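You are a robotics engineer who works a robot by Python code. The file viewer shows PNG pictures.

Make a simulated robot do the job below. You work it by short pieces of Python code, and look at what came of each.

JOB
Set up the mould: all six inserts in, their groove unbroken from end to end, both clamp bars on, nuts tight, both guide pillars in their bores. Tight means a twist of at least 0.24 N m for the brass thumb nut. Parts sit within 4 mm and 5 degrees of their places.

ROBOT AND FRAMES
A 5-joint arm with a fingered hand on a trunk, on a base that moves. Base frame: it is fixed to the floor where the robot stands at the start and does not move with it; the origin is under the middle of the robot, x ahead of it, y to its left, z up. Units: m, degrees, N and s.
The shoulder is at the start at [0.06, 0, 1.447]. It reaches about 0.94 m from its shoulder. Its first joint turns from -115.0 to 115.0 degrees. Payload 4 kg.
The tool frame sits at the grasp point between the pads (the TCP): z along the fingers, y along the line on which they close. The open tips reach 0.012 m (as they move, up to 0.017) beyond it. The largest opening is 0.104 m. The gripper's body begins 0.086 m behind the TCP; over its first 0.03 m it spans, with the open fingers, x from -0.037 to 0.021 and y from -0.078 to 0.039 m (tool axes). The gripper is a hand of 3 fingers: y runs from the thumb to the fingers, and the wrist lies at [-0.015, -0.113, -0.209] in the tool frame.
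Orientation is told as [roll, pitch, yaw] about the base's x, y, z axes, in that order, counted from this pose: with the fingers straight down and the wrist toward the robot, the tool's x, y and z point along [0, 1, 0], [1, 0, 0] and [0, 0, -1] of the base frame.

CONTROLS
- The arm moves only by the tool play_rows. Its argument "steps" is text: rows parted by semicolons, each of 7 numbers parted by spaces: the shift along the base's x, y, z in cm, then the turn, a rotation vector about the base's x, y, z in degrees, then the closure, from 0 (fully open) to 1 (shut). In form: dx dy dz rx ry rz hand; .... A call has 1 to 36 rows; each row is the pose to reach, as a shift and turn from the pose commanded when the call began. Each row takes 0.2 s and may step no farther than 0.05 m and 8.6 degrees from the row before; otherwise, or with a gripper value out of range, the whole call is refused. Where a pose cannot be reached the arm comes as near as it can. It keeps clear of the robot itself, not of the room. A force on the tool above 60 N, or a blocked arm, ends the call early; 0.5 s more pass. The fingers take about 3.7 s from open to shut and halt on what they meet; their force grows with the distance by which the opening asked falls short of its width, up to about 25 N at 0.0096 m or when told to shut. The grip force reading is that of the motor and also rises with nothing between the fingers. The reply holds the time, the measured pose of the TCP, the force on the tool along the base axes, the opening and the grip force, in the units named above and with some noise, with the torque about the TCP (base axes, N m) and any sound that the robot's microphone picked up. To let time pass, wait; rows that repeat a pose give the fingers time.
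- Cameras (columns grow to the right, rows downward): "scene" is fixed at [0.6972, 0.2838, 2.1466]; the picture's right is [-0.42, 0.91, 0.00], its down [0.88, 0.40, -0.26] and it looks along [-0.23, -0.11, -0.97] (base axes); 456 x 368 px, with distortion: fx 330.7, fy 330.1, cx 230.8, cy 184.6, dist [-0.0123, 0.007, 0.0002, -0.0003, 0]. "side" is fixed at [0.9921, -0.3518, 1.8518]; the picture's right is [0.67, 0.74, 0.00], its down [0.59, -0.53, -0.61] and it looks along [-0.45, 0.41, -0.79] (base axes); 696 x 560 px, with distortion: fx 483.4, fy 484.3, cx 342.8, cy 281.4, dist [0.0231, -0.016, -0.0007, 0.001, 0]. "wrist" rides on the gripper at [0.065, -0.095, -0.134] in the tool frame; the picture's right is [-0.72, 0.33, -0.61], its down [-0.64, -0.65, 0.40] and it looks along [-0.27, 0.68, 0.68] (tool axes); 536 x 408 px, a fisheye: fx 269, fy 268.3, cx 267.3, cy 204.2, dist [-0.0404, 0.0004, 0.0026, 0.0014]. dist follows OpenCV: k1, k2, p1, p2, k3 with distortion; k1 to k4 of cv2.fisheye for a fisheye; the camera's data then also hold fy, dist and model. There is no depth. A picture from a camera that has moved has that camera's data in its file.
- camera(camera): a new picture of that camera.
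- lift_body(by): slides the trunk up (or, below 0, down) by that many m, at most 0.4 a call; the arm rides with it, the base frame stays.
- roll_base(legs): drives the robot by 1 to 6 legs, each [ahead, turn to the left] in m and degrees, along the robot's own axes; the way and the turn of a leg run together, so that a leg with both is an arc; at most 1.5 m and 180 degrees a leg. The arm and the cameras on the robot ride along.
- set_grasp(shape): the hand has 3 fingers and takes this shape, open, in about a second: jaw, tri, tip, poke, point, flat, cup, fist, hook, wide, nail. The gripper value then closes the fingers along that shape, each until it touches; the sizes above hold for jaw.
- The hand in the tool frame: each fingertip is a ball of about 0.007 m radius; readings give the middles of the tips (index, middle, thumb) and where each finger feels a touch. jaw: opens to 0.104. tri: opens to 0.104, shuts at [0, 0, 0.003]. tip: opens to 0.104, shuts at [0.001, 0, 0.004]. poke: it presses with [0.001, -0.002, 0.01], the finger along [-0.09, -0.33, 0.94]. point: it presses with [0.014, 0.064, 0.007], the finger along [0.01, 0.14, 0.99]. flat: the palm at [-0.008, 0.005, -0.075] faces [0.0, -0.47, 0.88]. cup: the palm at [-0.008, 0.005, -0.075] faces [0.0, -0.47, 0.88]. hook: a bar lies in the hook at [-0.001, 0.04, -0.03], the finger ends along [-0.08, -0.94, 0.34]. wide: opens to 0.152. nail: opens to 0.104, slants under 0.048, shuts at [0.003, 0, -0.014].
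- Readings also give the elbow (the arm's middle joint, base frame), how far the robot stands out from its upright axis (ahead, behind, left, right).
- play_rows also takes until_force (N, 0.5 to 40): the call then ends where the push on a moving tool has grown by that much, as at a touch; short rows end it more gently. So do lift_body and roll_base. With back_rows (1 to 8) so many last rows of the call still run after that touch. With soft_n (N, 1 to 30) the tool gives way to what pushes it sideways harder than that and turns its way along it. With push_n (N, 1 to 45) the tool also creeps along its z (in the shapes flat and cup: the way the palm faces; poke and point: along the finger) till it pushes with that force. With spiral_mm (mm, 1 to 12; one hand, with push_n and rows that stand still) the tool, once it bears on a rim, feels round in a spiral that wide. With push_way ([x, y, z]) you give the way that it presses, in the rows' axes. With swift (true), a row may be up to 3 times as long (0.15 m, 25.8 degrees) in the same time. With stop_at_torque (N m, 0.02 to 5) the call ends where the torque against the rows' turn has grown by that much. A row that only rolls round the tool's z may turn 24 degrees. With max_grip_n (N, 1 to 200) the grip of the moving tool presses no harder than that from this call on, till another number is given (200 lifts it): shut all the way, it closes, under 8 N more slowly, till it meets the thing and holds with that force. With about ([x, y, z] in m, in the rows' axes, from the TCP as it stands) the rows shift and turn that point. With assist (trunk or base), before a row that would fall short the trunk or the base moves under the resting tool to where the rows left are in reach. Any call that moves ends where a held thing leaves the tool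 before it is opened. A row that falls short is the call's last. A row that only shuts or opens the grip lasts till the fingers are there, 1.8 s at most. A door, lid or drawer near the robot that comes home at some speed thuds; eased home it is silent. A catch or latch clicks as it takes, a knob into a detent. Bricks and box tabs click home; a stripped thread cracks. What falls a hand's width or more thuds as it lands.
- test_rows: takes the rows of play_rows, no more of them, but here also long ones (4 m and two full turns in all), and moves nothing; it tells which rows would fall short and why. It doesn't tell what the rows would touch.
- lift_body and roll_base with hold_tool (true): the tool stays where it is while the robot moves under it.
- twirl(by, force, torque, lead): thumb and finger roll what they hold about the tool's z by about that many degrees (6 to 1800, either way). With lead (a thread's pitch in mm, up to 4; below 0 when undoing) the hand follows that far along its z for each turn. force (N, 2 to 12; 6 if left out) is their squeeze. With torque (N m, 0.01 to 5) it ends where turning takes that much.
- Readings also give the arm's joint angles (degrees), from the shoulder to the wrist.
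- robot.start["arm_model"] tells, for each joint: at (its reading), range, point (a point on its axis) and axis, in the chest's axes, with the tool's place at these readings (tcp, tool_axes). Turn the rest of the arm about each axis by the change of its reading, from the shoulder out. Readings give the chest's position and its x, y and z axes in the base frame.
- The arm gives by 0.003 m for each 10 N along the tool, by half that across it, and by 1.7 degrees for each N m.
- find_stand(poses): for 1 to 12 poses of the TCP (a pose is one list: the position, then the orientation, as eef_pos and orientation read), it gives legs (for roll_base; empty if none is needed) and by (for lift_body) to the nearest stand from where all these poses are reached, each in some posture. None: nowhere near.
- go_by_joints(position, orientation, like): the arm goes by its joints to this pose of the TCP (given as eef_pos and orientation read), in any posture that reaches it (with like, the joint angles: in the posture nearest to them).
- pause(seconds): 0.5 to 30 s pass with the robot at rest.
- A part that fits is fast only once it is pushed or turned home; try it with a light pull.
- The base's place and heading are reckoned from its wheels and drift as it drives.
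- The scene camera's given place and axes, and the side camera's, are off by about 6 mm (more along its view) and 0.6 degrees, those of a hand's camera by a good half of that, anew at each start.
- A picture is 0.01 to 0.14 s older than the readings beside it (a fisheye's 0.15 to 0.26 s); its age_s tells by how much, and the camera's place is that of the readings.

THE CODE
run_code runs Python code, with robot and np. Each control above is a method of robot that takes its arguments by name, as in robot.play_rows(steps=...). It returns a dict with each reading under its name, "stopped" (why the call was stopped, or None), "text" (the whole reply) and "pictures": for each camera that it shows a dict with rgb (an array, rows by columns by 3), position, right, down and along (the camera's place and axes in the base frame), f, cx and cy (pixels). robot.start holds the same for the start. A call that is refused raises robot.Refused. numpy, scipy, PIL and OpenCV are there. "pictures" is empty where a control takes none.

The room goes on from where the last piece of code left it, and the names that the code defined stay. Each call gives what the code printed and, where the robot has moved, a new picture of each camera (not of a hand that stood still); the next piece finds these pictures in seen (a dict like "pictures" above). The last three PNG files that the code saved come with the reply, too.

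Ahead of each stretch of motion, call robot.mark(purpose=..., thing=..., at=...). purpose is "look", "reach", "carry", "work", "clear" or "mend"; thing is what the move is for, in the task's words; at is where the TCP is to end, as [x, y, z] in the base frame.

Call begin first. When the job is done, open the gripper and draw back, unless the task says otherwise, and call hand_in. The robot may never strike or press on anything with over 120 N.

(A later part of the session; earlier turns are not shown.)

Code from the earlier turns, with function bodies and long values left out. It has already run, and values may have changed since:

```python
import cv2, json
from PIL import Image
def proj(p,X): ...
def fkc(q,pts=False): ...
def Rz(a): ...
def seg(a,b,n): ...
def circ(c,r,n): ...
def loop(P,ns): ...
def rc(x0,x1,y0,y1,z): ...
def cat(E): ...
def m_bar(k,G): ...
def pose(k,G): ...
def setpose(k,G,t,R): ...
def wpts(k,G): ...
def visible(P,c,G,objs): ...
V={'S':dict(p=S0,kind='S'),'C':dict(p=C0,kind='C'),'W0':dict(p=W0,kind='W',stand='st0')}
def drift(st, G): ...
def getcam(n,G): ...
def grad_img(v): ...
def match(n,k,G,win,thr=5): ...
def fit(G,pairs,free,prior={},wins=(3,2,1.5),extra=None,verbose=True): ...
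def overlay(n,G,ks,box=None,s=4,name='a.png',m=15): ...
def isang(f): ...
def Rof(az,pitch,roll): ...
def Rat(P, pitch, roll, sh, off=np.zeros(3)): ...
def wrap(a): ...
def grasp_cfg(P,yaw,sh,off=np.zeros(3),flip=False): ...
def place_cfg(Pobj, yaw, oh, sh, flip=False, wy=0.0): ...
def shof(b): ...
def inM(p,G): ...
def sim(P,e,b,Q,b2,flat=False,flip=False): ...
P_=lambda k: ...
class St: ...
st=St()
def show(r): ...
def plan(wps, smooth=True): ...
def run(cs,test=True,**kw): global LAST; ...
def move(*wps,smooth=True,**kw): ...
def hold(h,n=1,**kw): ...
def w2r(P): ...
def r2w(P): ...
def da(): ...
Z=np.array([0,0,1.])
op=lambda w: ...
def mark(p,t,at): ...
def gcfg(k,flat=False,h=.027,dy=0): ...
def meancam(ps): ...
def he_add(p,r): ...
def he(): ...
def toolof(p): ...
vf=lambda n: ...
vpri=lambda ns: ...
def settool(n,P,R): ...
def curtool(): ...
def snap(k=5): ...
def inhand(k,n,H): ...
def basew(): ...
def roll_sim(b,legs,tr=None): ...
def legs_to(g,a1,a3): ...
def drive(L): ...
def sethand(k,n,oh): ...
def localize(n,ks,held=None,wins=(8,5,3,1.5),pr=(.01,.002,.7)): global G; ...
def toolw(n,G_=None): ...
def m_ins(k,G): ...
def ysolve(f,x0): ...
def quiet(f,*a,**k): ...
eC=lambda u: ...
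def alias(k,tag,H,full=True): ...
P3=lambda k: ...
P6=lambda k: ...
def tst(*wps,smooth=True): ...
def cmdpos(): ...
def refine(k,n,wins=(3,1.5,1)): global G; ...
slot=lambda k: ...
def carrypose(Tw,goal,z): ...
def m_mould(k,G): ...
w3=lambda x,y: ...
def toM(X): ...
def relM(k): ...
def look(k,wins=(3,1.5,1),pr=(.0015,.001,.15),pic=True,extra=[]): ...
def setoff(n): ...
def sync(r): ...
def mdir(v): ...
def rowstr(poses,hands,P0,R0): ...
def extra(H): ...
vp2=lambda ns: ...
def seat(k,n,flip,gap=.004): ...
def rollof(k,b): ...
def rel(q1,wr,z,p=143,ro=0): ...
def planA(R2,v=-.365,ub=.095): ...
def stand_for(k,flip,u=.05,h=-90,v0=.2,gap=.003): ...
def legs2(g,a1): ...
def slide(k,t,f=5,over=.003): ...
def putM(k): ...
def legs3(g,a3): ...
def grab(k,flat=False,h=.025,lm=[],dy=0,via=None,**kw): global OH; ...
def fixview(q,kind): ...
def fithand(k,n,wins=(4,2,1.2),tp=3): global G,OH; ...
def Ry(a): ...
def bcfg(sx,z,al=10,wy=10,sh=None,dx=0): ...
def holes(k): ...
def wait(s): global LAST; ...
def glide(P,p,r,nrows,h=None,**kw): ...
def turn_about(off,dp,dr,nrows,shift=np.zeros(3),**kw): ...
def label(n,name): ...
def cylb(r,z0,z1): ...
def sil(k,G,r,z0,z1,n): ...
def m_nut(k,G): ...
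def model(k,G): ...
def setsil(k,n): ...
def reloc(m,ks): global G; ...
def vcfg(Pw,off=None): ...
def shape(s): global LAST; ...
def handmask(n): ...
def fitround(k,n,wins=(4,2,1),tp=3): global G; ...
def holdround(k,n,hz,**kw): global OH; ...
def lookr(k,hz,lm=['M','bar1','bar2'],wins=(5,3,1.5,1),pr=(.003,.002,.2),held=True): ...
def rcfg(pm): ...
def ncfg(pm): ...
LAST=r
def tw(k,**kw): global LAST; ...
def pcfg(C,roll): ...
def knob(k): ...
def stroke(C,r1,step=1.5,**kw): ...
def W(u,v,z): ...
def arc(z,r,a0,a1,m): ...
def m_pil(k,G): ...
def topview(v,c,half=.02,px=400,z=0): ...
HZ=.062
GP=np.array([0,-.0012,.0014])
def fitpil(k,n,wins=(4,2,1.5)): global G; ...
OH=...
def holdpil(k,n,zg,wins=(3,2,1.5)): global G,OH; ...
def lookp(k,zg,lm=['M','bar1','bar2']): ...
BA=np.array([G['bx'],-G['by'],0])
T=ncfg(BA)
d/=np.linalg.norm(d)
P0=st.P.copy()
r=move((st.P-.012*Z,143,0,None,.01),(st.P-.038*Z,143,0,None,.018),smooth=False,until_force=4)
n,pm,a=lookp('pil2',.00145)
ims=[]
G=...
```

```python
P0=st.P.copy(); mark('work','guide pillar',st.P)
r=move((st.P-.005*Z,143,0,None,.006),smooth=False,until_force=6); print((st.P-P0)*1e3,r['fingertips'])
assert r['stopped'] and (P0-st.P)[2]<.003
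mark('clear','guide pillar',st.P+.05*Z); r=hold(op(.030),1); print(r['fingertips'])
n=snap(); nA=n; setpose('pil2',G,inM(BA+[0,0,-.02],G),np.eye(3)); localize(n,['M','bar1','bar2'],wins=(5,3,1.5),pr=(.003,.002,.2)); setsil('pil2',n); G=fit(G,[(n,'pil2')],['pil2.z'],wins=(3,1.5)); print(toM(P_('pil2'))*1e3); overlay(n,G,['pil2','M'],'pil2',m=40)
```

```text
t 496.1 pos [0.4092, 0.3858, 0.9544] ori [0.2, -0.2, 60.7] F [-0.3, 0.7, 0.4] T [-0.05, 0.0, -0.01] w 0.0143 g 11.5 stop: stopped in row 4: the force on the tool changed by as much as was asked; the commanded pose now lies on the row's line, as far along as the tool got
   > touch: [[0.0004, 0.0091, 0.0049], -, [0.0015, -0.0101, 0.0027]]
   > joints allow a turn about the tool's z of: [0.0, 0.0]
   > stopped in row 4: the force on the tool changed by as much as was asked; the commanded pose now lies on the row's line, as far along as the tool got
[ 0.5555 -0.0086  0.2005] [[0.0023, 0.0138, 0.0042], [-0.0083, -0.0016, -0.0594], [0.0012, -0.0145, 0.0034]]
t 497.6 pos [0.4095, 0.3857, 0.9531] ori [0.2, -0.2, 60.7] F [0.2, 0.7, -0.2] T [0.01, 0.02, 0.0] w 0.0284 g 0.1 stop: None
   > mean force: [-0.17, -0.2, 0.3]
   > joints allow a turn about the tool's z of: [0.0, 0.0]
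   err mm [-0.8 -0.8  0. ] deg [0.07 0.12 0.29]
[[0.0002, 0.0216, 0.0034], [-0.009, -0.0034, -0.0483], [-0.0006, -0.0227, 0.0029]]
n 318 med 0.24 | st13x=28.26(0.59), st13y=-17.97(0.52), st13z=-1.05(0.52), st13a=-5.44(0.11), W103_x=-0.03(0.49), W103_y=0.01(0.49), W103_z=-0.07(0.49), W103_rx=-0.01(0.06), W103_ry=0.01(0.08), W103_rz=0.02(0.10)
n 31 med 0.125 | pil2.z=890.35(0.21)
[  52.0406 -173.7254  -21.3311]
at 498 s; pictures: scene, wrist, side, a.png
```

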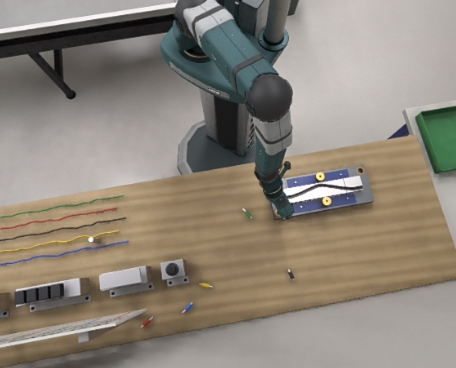

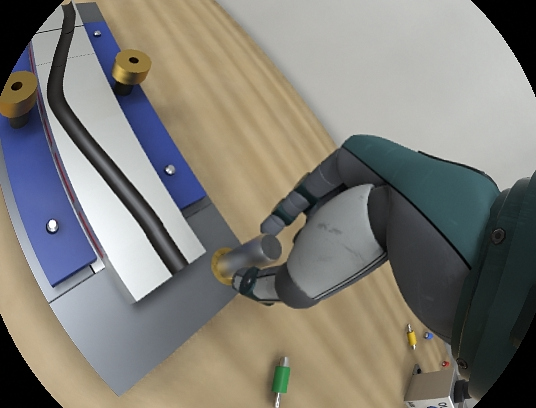

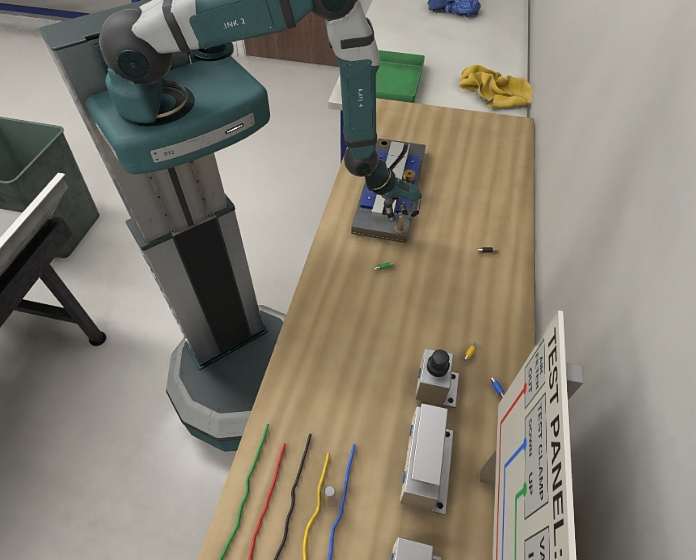

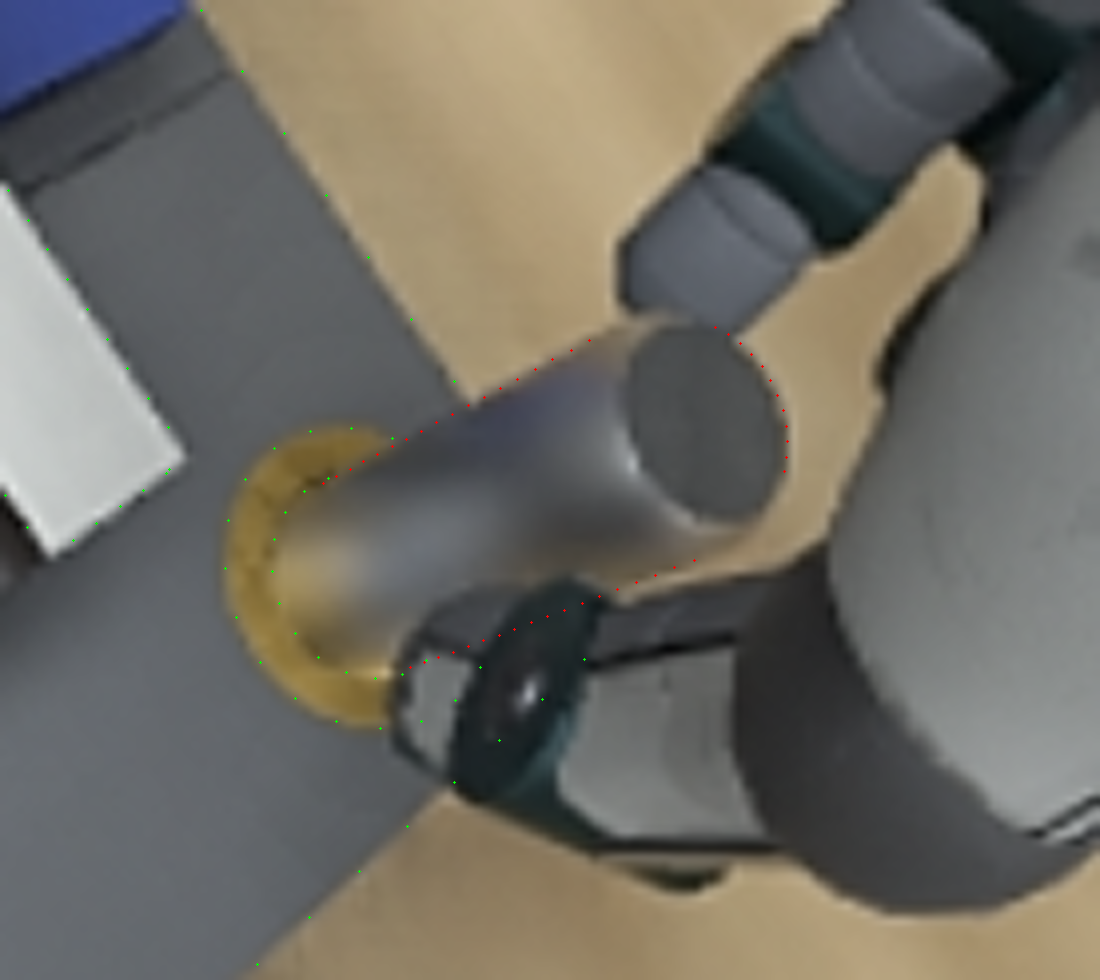

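```python
st.off=np.zeros(3); T=vcfg(P_('pil1')+HZ*Z,GP); mark('reach','guide pillar',T)
d=(T-st.P)*[1,1,0]; d/=np.linalg.norm(d)
r=move((st.P+.035*Z,143,0,None,.09),(st.P+.052*Z+.03*d,143,0,None,.18),(T+.055*Z-.03*d,143,0,op(.036),.22),(T+.038*Z,143,0,None,.08),(T+.027*Z,143,0,None,.025))
n=snap(); kc=fitpil('pil1',n,wins=(5,3,2,1.5))
```

```text
t 502.9 pos [0.8493, -0.149, 0.9759] ori [0.0, 0.3, -8.5] F [0.4, 0.3, -0.2] T [-0.01, 0.02, -0.02] w 0.033 g 0.1 stop: None
   > joints allow a turn about the tool's z of: [0.0, 0.0]
   err mm [ 0.2 -0.2  1.3] deg [0.04 0.3  0.14]
n 63 med 0.261 | pil1.x=813.07(0.17), pil1.y=-217.58(0.17)
grip point in tool [-1.2617 -2.9006 29.0442]
at 503 s; pictures: scene, wrist, side, a.png
```

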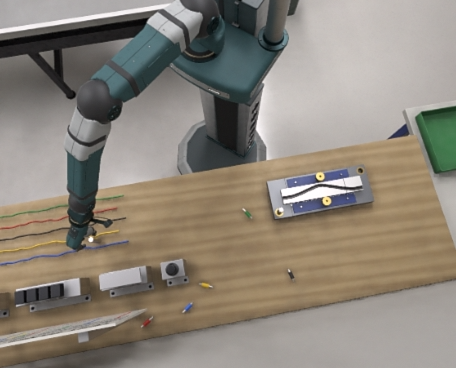

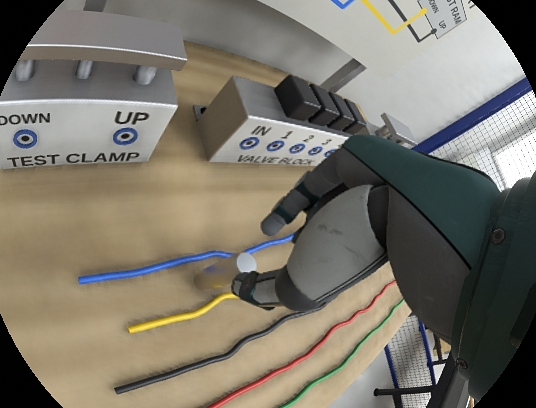

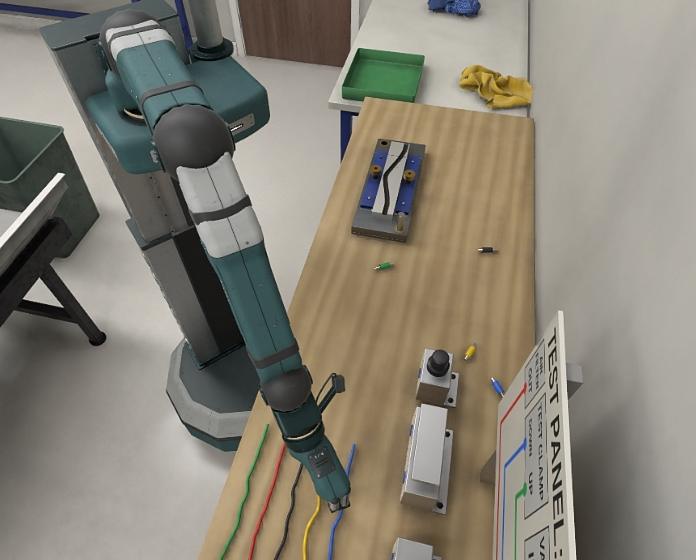

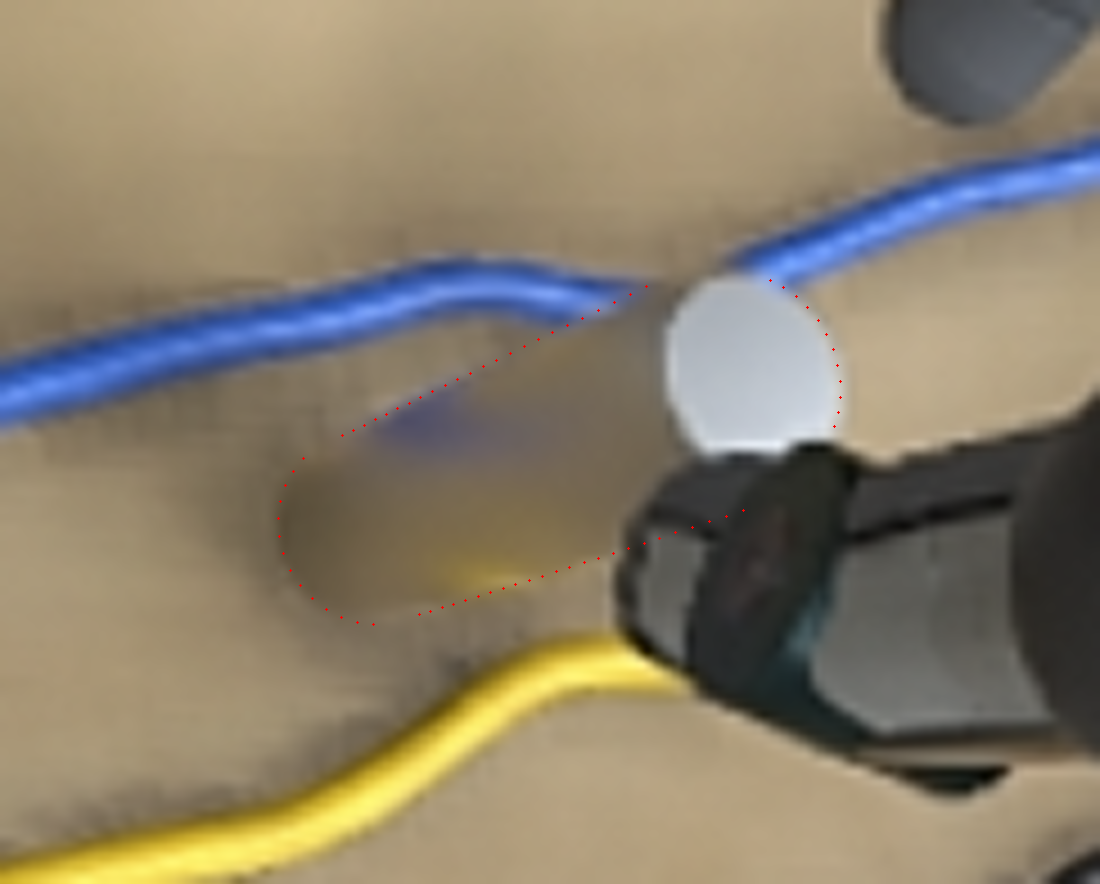

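```python
T=vcfg(P_('pil1')+HZ*Z,np.array([-.0003,-.001,.0014])); print(st.R.T@(T-st.P)*1e3); mark('reach','guide pillar',T)
r=move((T+.019*Z,143,0,None,.04),(T,143,0,None,.04))
n=snap(); kc=fitpil('pil1',n)
if abs(kc[0]-.0003)<.001 and abs(kc[1]+.0006)<.0022:
    r=hold(1,3,max_grip_n=12); print(r['fingertips'])
    n=snap(); OH=inhand('pil1',n,G); zg=kc[2]; holdpil('pil1',n,zg); overlay(n,G,['pil1'],'pil1',m=30)
```

```text
[-1.0641 -1.8497 27.    ]
t 504.6 pos [0.8456, -0.1495, 0.9473] ori [-0.1, 0.2, -8.5] F [-0.9, 0.3, -0.5] T [0.02, 0.03, 0.04] w 0.033 g 0.0 stop: None
   > joints allow a turn about the tool's z of: [0.0, 0.0]
   err mm [-1.5  0.  -0.3] deg [-0.07  0.21  0.23]
n 59 med 0.258 | pil1.x=812.61(0.18), pil1.y=-217.89(0.17)
grip point in tool [-0.6257 -0.6283  1.2382]
t 506.7 pos [0.8458, -0.1494, 0.9472] ori [-0.1, 0.2, -8.5] F [-0.1, 0.0, -0.2] T [-0.01, -0.02, 0.01] w 0.0157 g 5.4 stop: None
   > mean force: [0.39, 0.03, 0.07]
   > touch: [[-0.0013, 0.0098, 0.0039], -, [-0.0003, -0.0114, 0.003]]
   > joints allow a turn about the tool's z of: [0.0, 0.0]
   err mm [-1.3  0.1 -0.4] deg [-0.07  0.21  0.23]
[[-0.0005, 0.0129, 0.0039], [-0.0086, -0.003, -0.0563], [-0.0005, -0.0166, 0.0027]]
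n 51 med 0.153 | pil1.x=811.70(0.56), pil1.y=-217.17(0.51), pil1.z=883.31(0.46), pil1.rx=0.48(0.50), pil1.ry=0.42(0.56)
grip point [-0.6  -1.22  1.06] bottom [-0.15 -1.67 63.06] axis [-0.42  0.42]
at 507 s; pictures: scene, wrist, side, a.png
```

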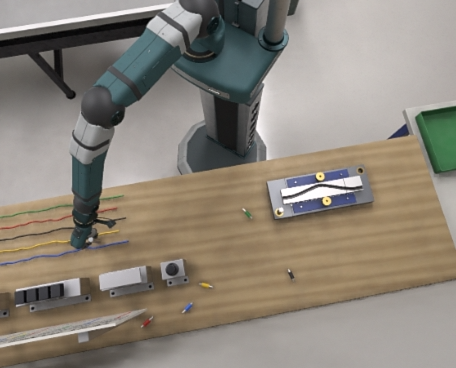

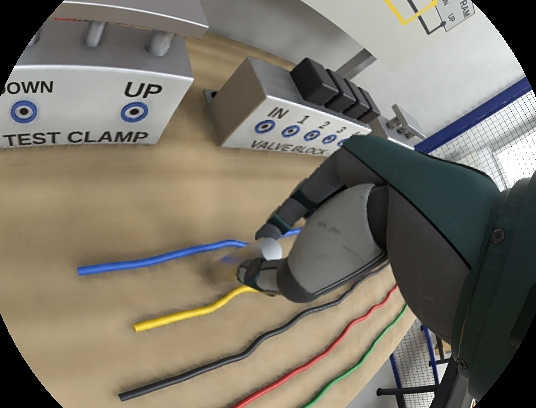

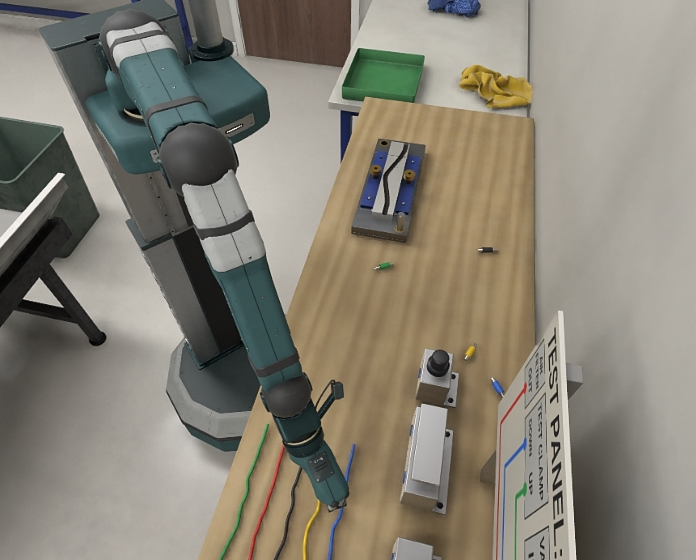

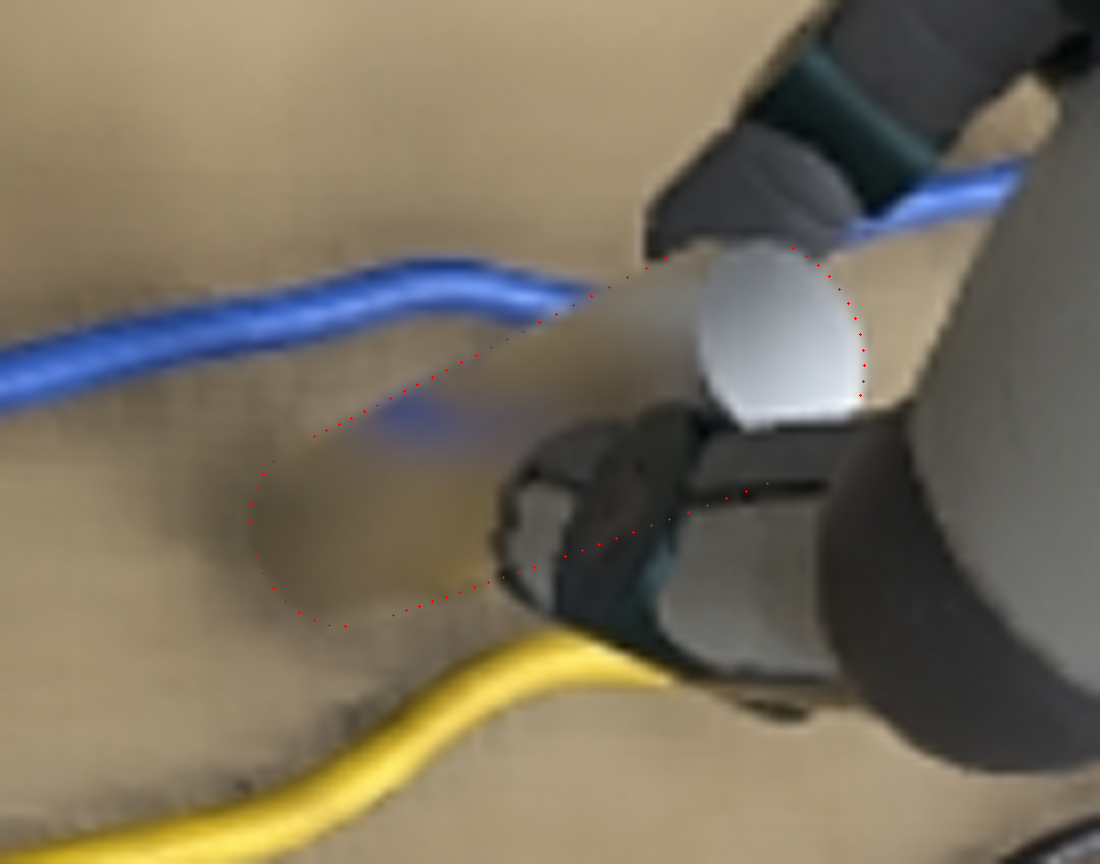

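```python
for i in range(3):
    r=hold(1,3)
    if r['grasp_force']>10: break
assert r['grasp_force']>7 and r['gripper_width']>.011
BB=np.array([-G['bx'],G['by'],0]); st.off=np.zeros(3); T=ncfg(BB); mark('carry','guide pillar',T-.021*Z)
d=(T-st.P)*[1,1,0]; d/=np.linalg.norm(d); zz=lambda P,z:np.r_[P[:2],z]
wps=[(st.P+.025*Z,143,0,None,.07),(st.P+.06*Z+.04*d,143,0,None,.18),(zz(st.P+.4*d,1.052),143,0,None,.24),(zz(T-.12*d,1.052),143,0,None,.24),(T+.05*Z-.015*d,143,0,None,.18),(T+.02*Z,143,0,None,.09),(T+.007*Z,143,0,None,.03)]
print(len(plan(wps)))
if len(plan(wps))<=36:
    r=move(*wps); n,pm,a=lookp('pil1',zg)
```

```text
t 507.4 pos [0.8457, -0.1494, 0.9472] ori [-0.1, 0.2, -8.5] F [0.0, -0.6, 0.2] T [0.01, 0.0, 0.01] w 0.0163 g 5.2 stop: None
   > mean force: [0.22, -0.18, -0.06]
   > touch: [[-0.0005, 0.0082, 0.0042], -, [0.0002, -0.0108, 0.004]]
   > joints allow a turn about the tool's z of: [0.0, 0.0]
   err mm [-1.4  0.1 -0.4] deg [-0.07  0.21  0.23]
t 508.1 pos [0.8457, -0.1494, 0.9472] ori [-0.1, 0.2, -8.5] F [0.1, -0.2, 0.0] T [-0.01, 0.02, 0.01] w 0.0163 g 5.3 stop: None
   > mean force: [0.2, -0.26, -0.15]
   > touch: [[-0.001, 0.0084, 0.0041], -, [0.0007, -0.0111, 0.0027]]
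   > joints allow a turn about the tool's z of: [0.0, 0.0]
   err mm [-1.4  0.1 -0.4] deg [-0.07  0.21  0.23]
t 508.8 pos [0.8458, -0.1494, 0.9472] ori [-0.1, 0.2, -8.5] F [0.5, 0.0, 0.0] T [0.02, -0.03, 0.0] w 0.0163 g 5.7 stop: None
   > mean force: [0.22, 0.18, 0.06]
   > touch: [[-0.0017, 0.0095, 0.004], -, [0.0004, -0.0111, 0.0037]]
   > joints allow a turn about the tool's z of: [0.0, 0.0]
   err mm [-1.3  0.1 -0.4] deg [-0.07  0.21  0.23]
Traceback (most recent call last):
  File "code125", line 4, in <module>
    assert r['grasp_force']>7 and r['gripper_width']>.011
           ^^^^^^^^^^^^^^^^^^^^^^^^^^^^^^^^^^^^^^^^^^^^^^
AssertionError
at 509 s; pictures: scene, wrist, side
```

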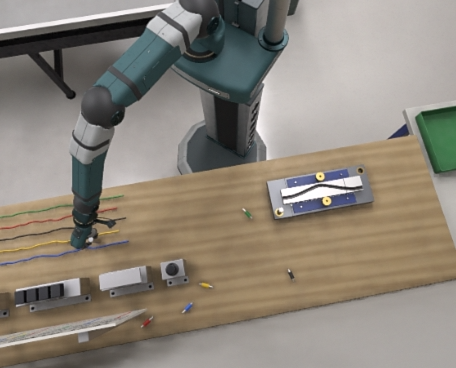

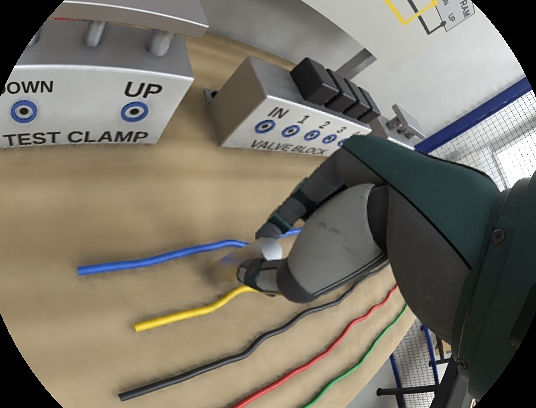

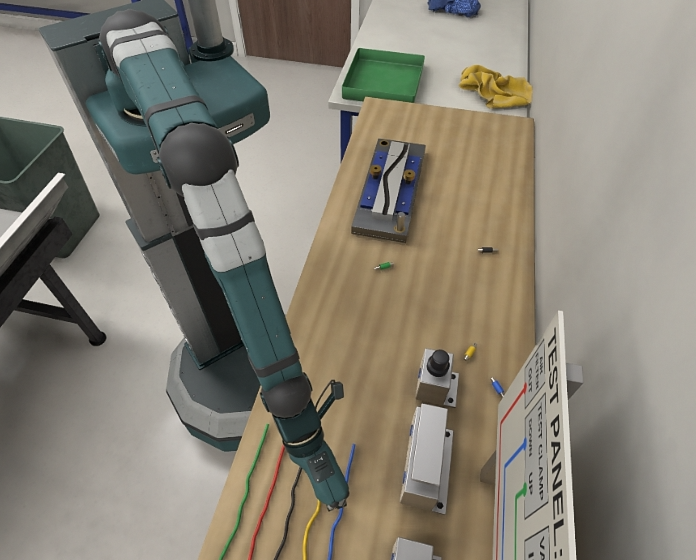

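```python
BB=np.array([-G['bx'],G['by'],0]); st.off=np.zeros(3); T=ncfg(BB); mark('carry','guide pillar',T-.021*Z)
r=move((st.P+.012*Z,143,0,None,.04),max_grip_n=13); print(r['fingertips'])
n=snap(); holdpil('pil1',n,zg); overlay(n,G,['pil1'],'pil1',m=30)
```

```text
t 510.1 pos [0.8468, -0.1496, 0.9603] ori [-0.1, 0.2, -8.5] F [-0.2, -0.5, -2.3] T [0.0, 0.02, 0.0] w 0.0144 g 12.8 stop: None
   > touch: [[-0.0003, 0.009, 0.0043], -, [0.0003, -0.0105, 0.0033]]
   > joints allow a turn about the tool's z of: [0.0, 0.0]
   err mm [-0.3 -0.1  0.7] deg [-0.07  0.21  0.23]
[[-0.0005, 0.0133, 0.0042], [-0.0096, -0.0019, -0.0581], [-0.0003, -0.0154, 0.0028]]
n 53 med 0.129 | pil1.x=812.73(0.32), pil1.y=-216.86(0.31), pil1.z=895.74(0.45), pil1.rx=0.96(0.34), pil1.ry=0.01(0.37)
grip point [-0.64 -1.11  1.19] bottom [ 0.42 -1.26 63.18] axis [-0.98  0.14]
at 510 s; pictures: scene, wrist, side, a.png
```

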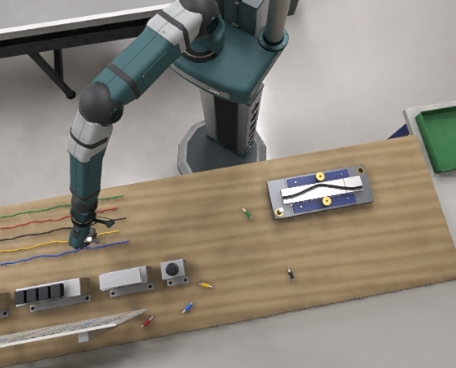

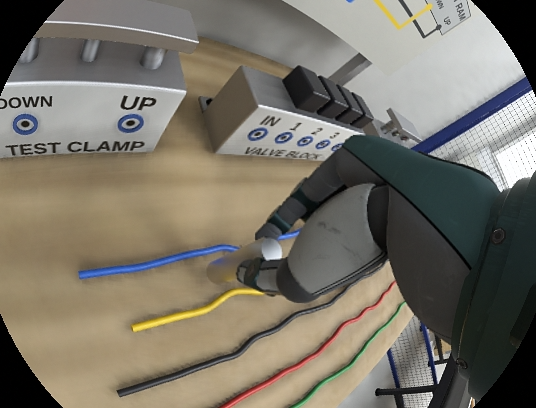

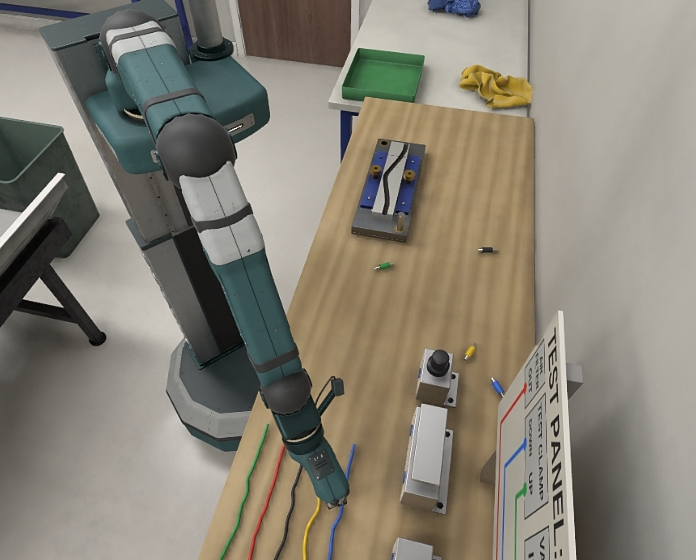

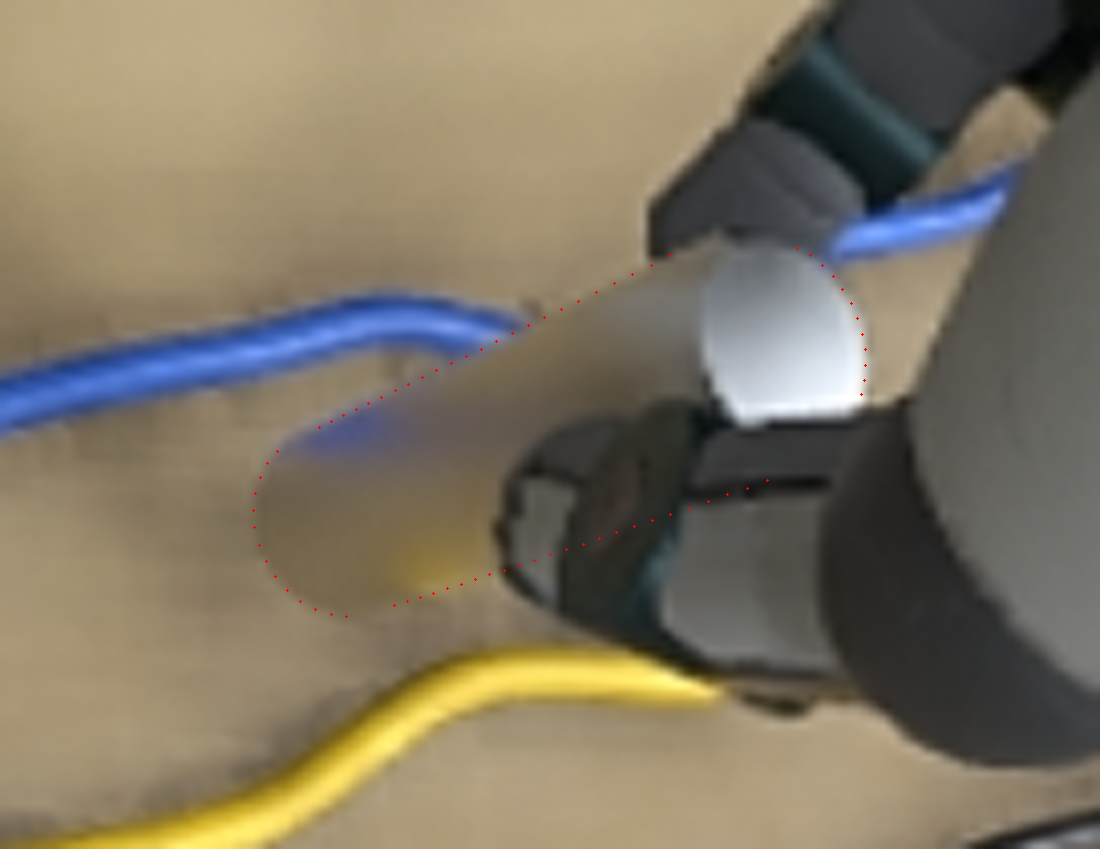

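```python
T=ncfg(BB); mark('carry','guide pillar',T-.021*Z)
d=(T-st.P)*[1,1,0]; d/=np.linalg.norm(d); zz=lambda P,z:np.r_[P[:2],z]
wps=[(st.P+.03*Z+.03*d,143,0,None,.14),(zz(st.P+.4*d,1.052),143,0,None,.24),(zz(T-.12*d,1.052),143,0,None,.24),(T+.05*Z-.015*d,143,0,None,.18),(T+.02*Z,143,0,None,.08),(T+.007*Z,143,0,None,.025)]
print(len(plan(wps)))
r=move(*wps); n,pm,a=lookp('pil1',zg); print(tst((st.P-.034*Z,143,0,None,.02)),r['joint angles'])
```

```text
30
t 516.7 pos [0.1029, 0.5832, 0.9837] ori [0.0, 0.1, 95.0] F [0.1, 0.0, -1.5] T [-0.01, -0.02, -0.02] w 0.0141 g 12.8 stop: None
   > touch: [[0.0004, 0.009, 0.004], -, [0.0002, -0.0107, 0.0029]]
   > joints allow a turn about the tool's z of: [0.0, 0.0]
   err mm [-0.7 -0.1  0.8] deg [-0.1  -0.01  0.09]
n 167 med 0.245 | st13x=26.57(0.63), st13y=-18.47(0.74), st13z=-0.34(0.70), st13a=-5.49(0.13), W108_x=-0.05(0.49), W108_y=-0.01(0.49), W108_z=-0.02(0.49), W108_rx=0.03(0.11), W108_ry=-0.03(0.10), W108_rz=-0.02(0.11)
n 53 med 0.234 | pil1.x=140.01(0.27), pil1.y=579.91(0.30), pil1.z=919.94(0.45), pil1.rx=1.65(0.33), pil1.ry=0.48(0.35)
grip point [-0.09 -1.36  1.1 ] bottom [ 1.55 -2.27 63.07] axis [-1.51  0.85]
pil1 bottom in mould [-55.25 174.31   8.26] lean [ 1.71 -0.17]
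every row is in reach /11 [-96.5, 74.3, 0.0, 77.4, 0.0, -8.6, 0.1]
at 517 s; pictures: scene, wrist, side, a.png
```

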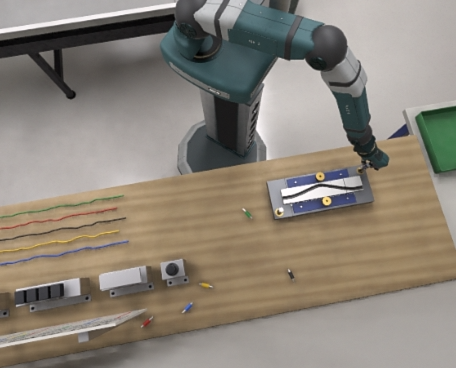

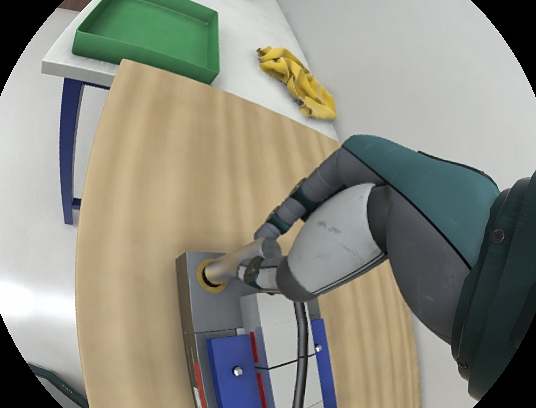

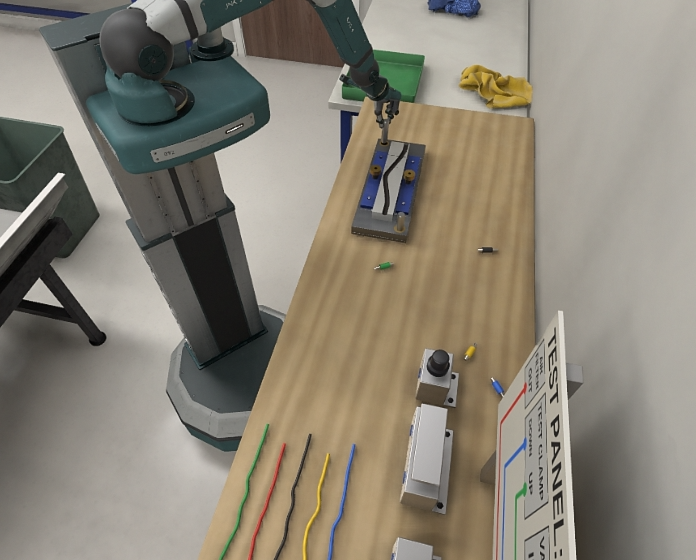

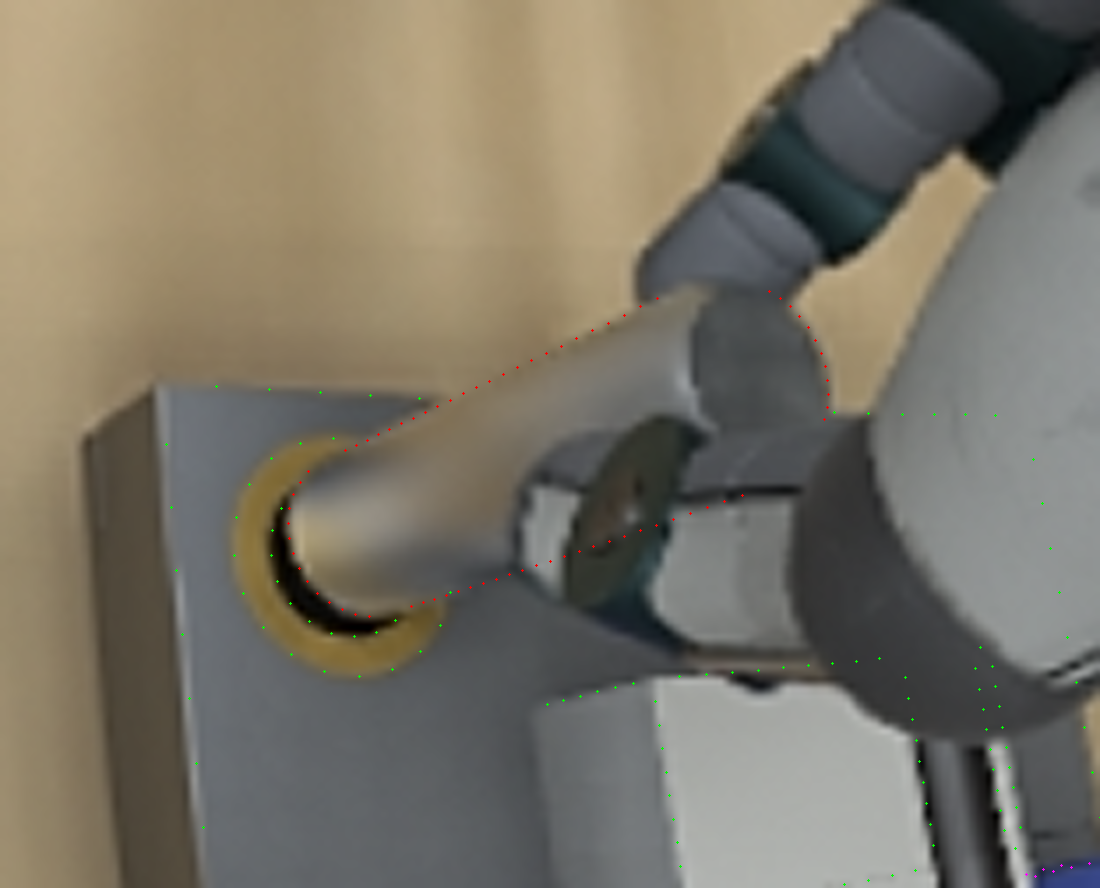

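```python
def perr(pm,a): return BB[:2]-(pm[:2]+.03*a[:2])
e=perr(pm,a); print(e*1e3)
r=move((st.P+mdir(np.r_[e,0])-.006*Z,143,0,None,.02)); n,pm,a=lookp('pil1',zg); e=perr(pm,a); print(e*1e3)
if np.hypot(*e)<.0016:
    P0=st.P.copy(); c=mdir(np.r_[e*.8,0])
    r=move((st.P+c-.001*Z,143,0,None,.008),(st.P+c-.007*Z,143,0,None,.01),(st.P+c-.03*Z,143,0,None,.016),smooth=False,until_force=5); print((st.P-P0)*1e3,r['fingertips'])
    n,pm,a=lookp('pil1',zg)
```

```text
[ 2.3102 -0.4989]
t 517.8 pos [0.1059, 0.5846, 0.9765] ori [-0.1, 0.2, 95.0] F [0.0, -0.8, -2.1] T [-0.03, 0.02, 0.02] w 0.0141 g 13.0 stop: None
   > touch: [[-0.0003, 0.0086, 0.0042], -, [0.0006, -0.0109, 0.0025]]
   > joints allow a turn about the tool's z of: [0.0, 0.0]
   err mm [ 0.3  0.1 -0.4] deg [-0.19 -0.12  0.28]
n 168 med 0.255 | st13x=26.75(0.62), st13y=-20.04(0.74), st13z=0.58(0.68), st13a=-5.49(0.13), W109_x=0.01(0.49), W109_y=-0.04(0.49), W109_z=0.04(0.49), W109_rx=0.02(0.11), W109_ry=-0.06(0.10), W109_rz=-0.01(0.11)
n 51 med 0.159 | pil1.x=143.01(0.24), pil1.y=579.46(0.33), pil1.z=914.29(0.45), pil1.rx=1.57(0.32), pil1.ry=0.39(0.36)
grip point [-0.09 -1.32  1.15] bottom [ 1.57 -2.06 63.12] axis [-1.54  0.68]
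pil1 bottom in mould [-53.06 172.21   2.61] lean [ 1.61 -0.22]
[0.1759 1.6289]
at 518 s; pictures: scene, wrist, side, a.png
```

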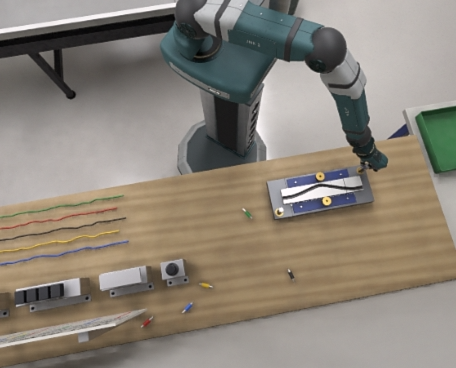

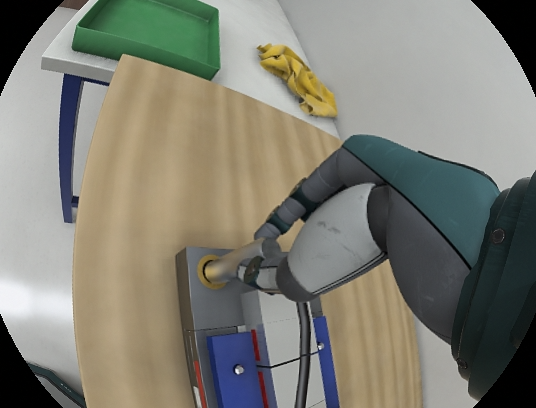

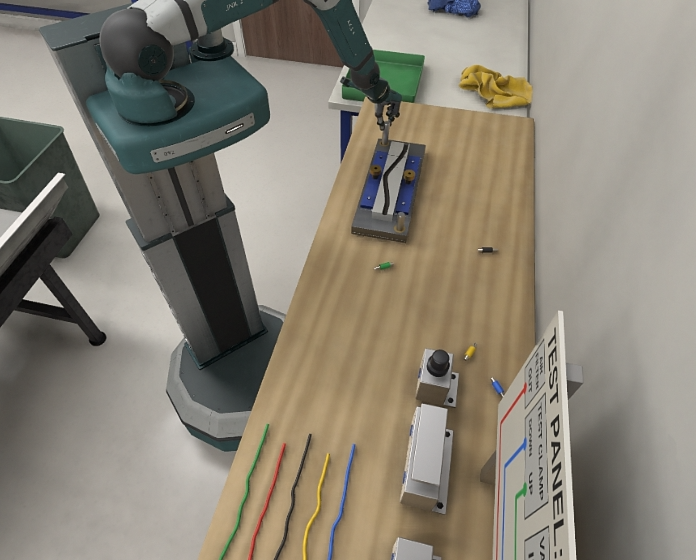

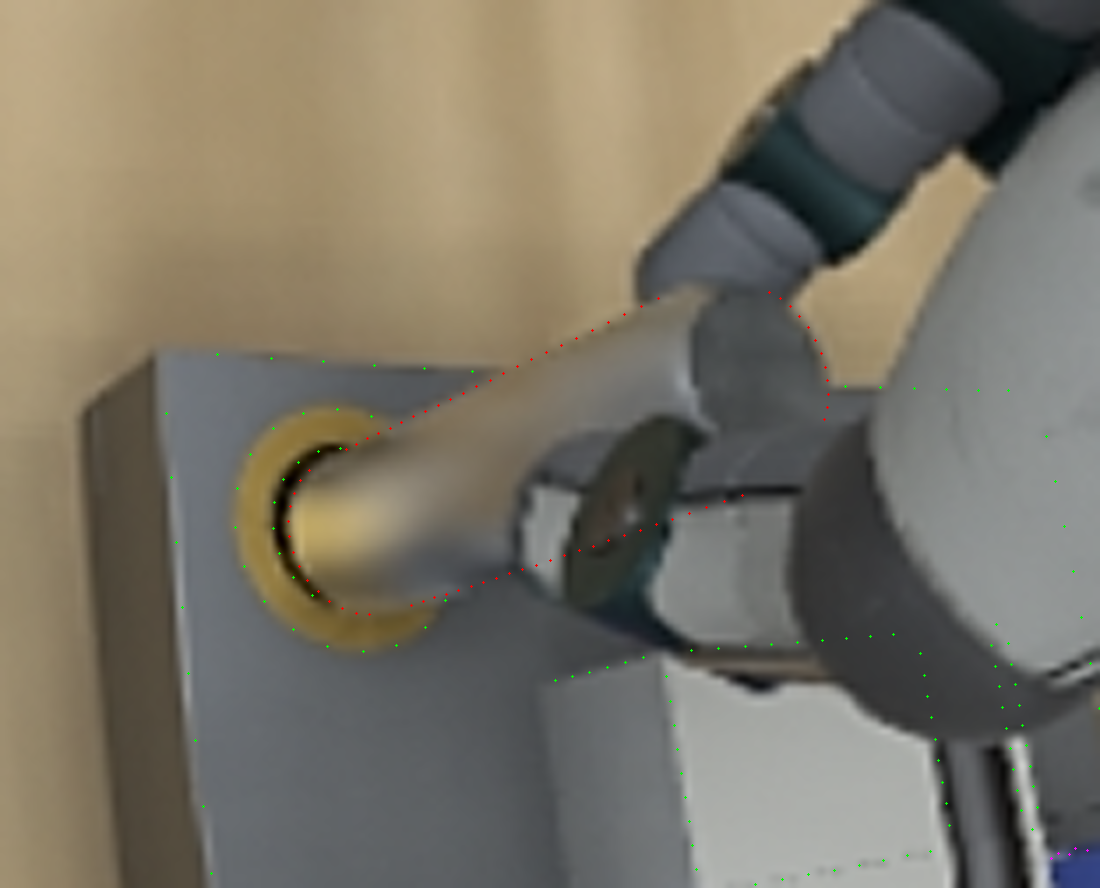

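```python
P0=st.P.copy(); c=mdir(np.r_[e*.85,0])
r=move((st.P+c-.0005*Z,143,0,None,.006),(st.P+c-.007*Z,143,0,None,.01),(st.P+c-.03*Z,143,0,None,.016),smooth=False,until_force=5); print((st.P-P0)*1e3,r['fingertips'])
n,pm,a=lookp('pil1',zg)
```

```text
t 520.7 pos [0.104, 0.5866, 0.9546] ori [-0.1, 0.2, 95.0] F [0.4, 0.3, -0.4] T [0.03, 0.0, -0.01] w 0.0146 g 12.9 stop: stopped in row 12: the force on the tool changed by as much as was asked; the commanded pose now lies on the row's line, as far along as the tool got
   > touch: [[-0.0002, 0.0077, 0.0043], -, [-0.0001, -0.0111, 0.0028]]
   > joints allow a turn about the tool's z of: [0.0, 0.0]
   > stopped in row 12: the force on the tool changed by as much as was asked; the commanded pose now lies on the row's line, as far along as the tool got
[ -1.0543   1.438  -22.1156] [[0.0008, 0.0123, 0.0038], [-0.0096, -0.0019, -0.0581], [0.0009, -0.016, 0.0027]]
n 152 med 0.242 | st13x=27.24(0.60), st13y=-19.79(0.71), st13z=0.11(0.66), st13a=-5.58(0.13), W110_x=0.01(0.49), W110_y=0.01(0.49), W110_z=0.01(0.49), W110_rx=0.04(0.11), W110_ry=-0.04(0.09), W110_rz=-0.03(0.11)
n 26 med 0.235 | pil1.x=142.82(1.26), pil1.y=583.18(1.93), pil1.z=891.86(0.46), pil1.rx=0.99(1.45), pil1.ry=-0.47(1.43)
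grip point [-0.11 -1.11  1.06] bottom [ 1.18 -0.69 63.05] axis [-1.2  -0.38]
pil1 bottom in mould [-51.06 175.36 -19.82] lean [ 0.74 -0.8 ]
at 521 s; pictures: scene, wrist, side, a.png
```

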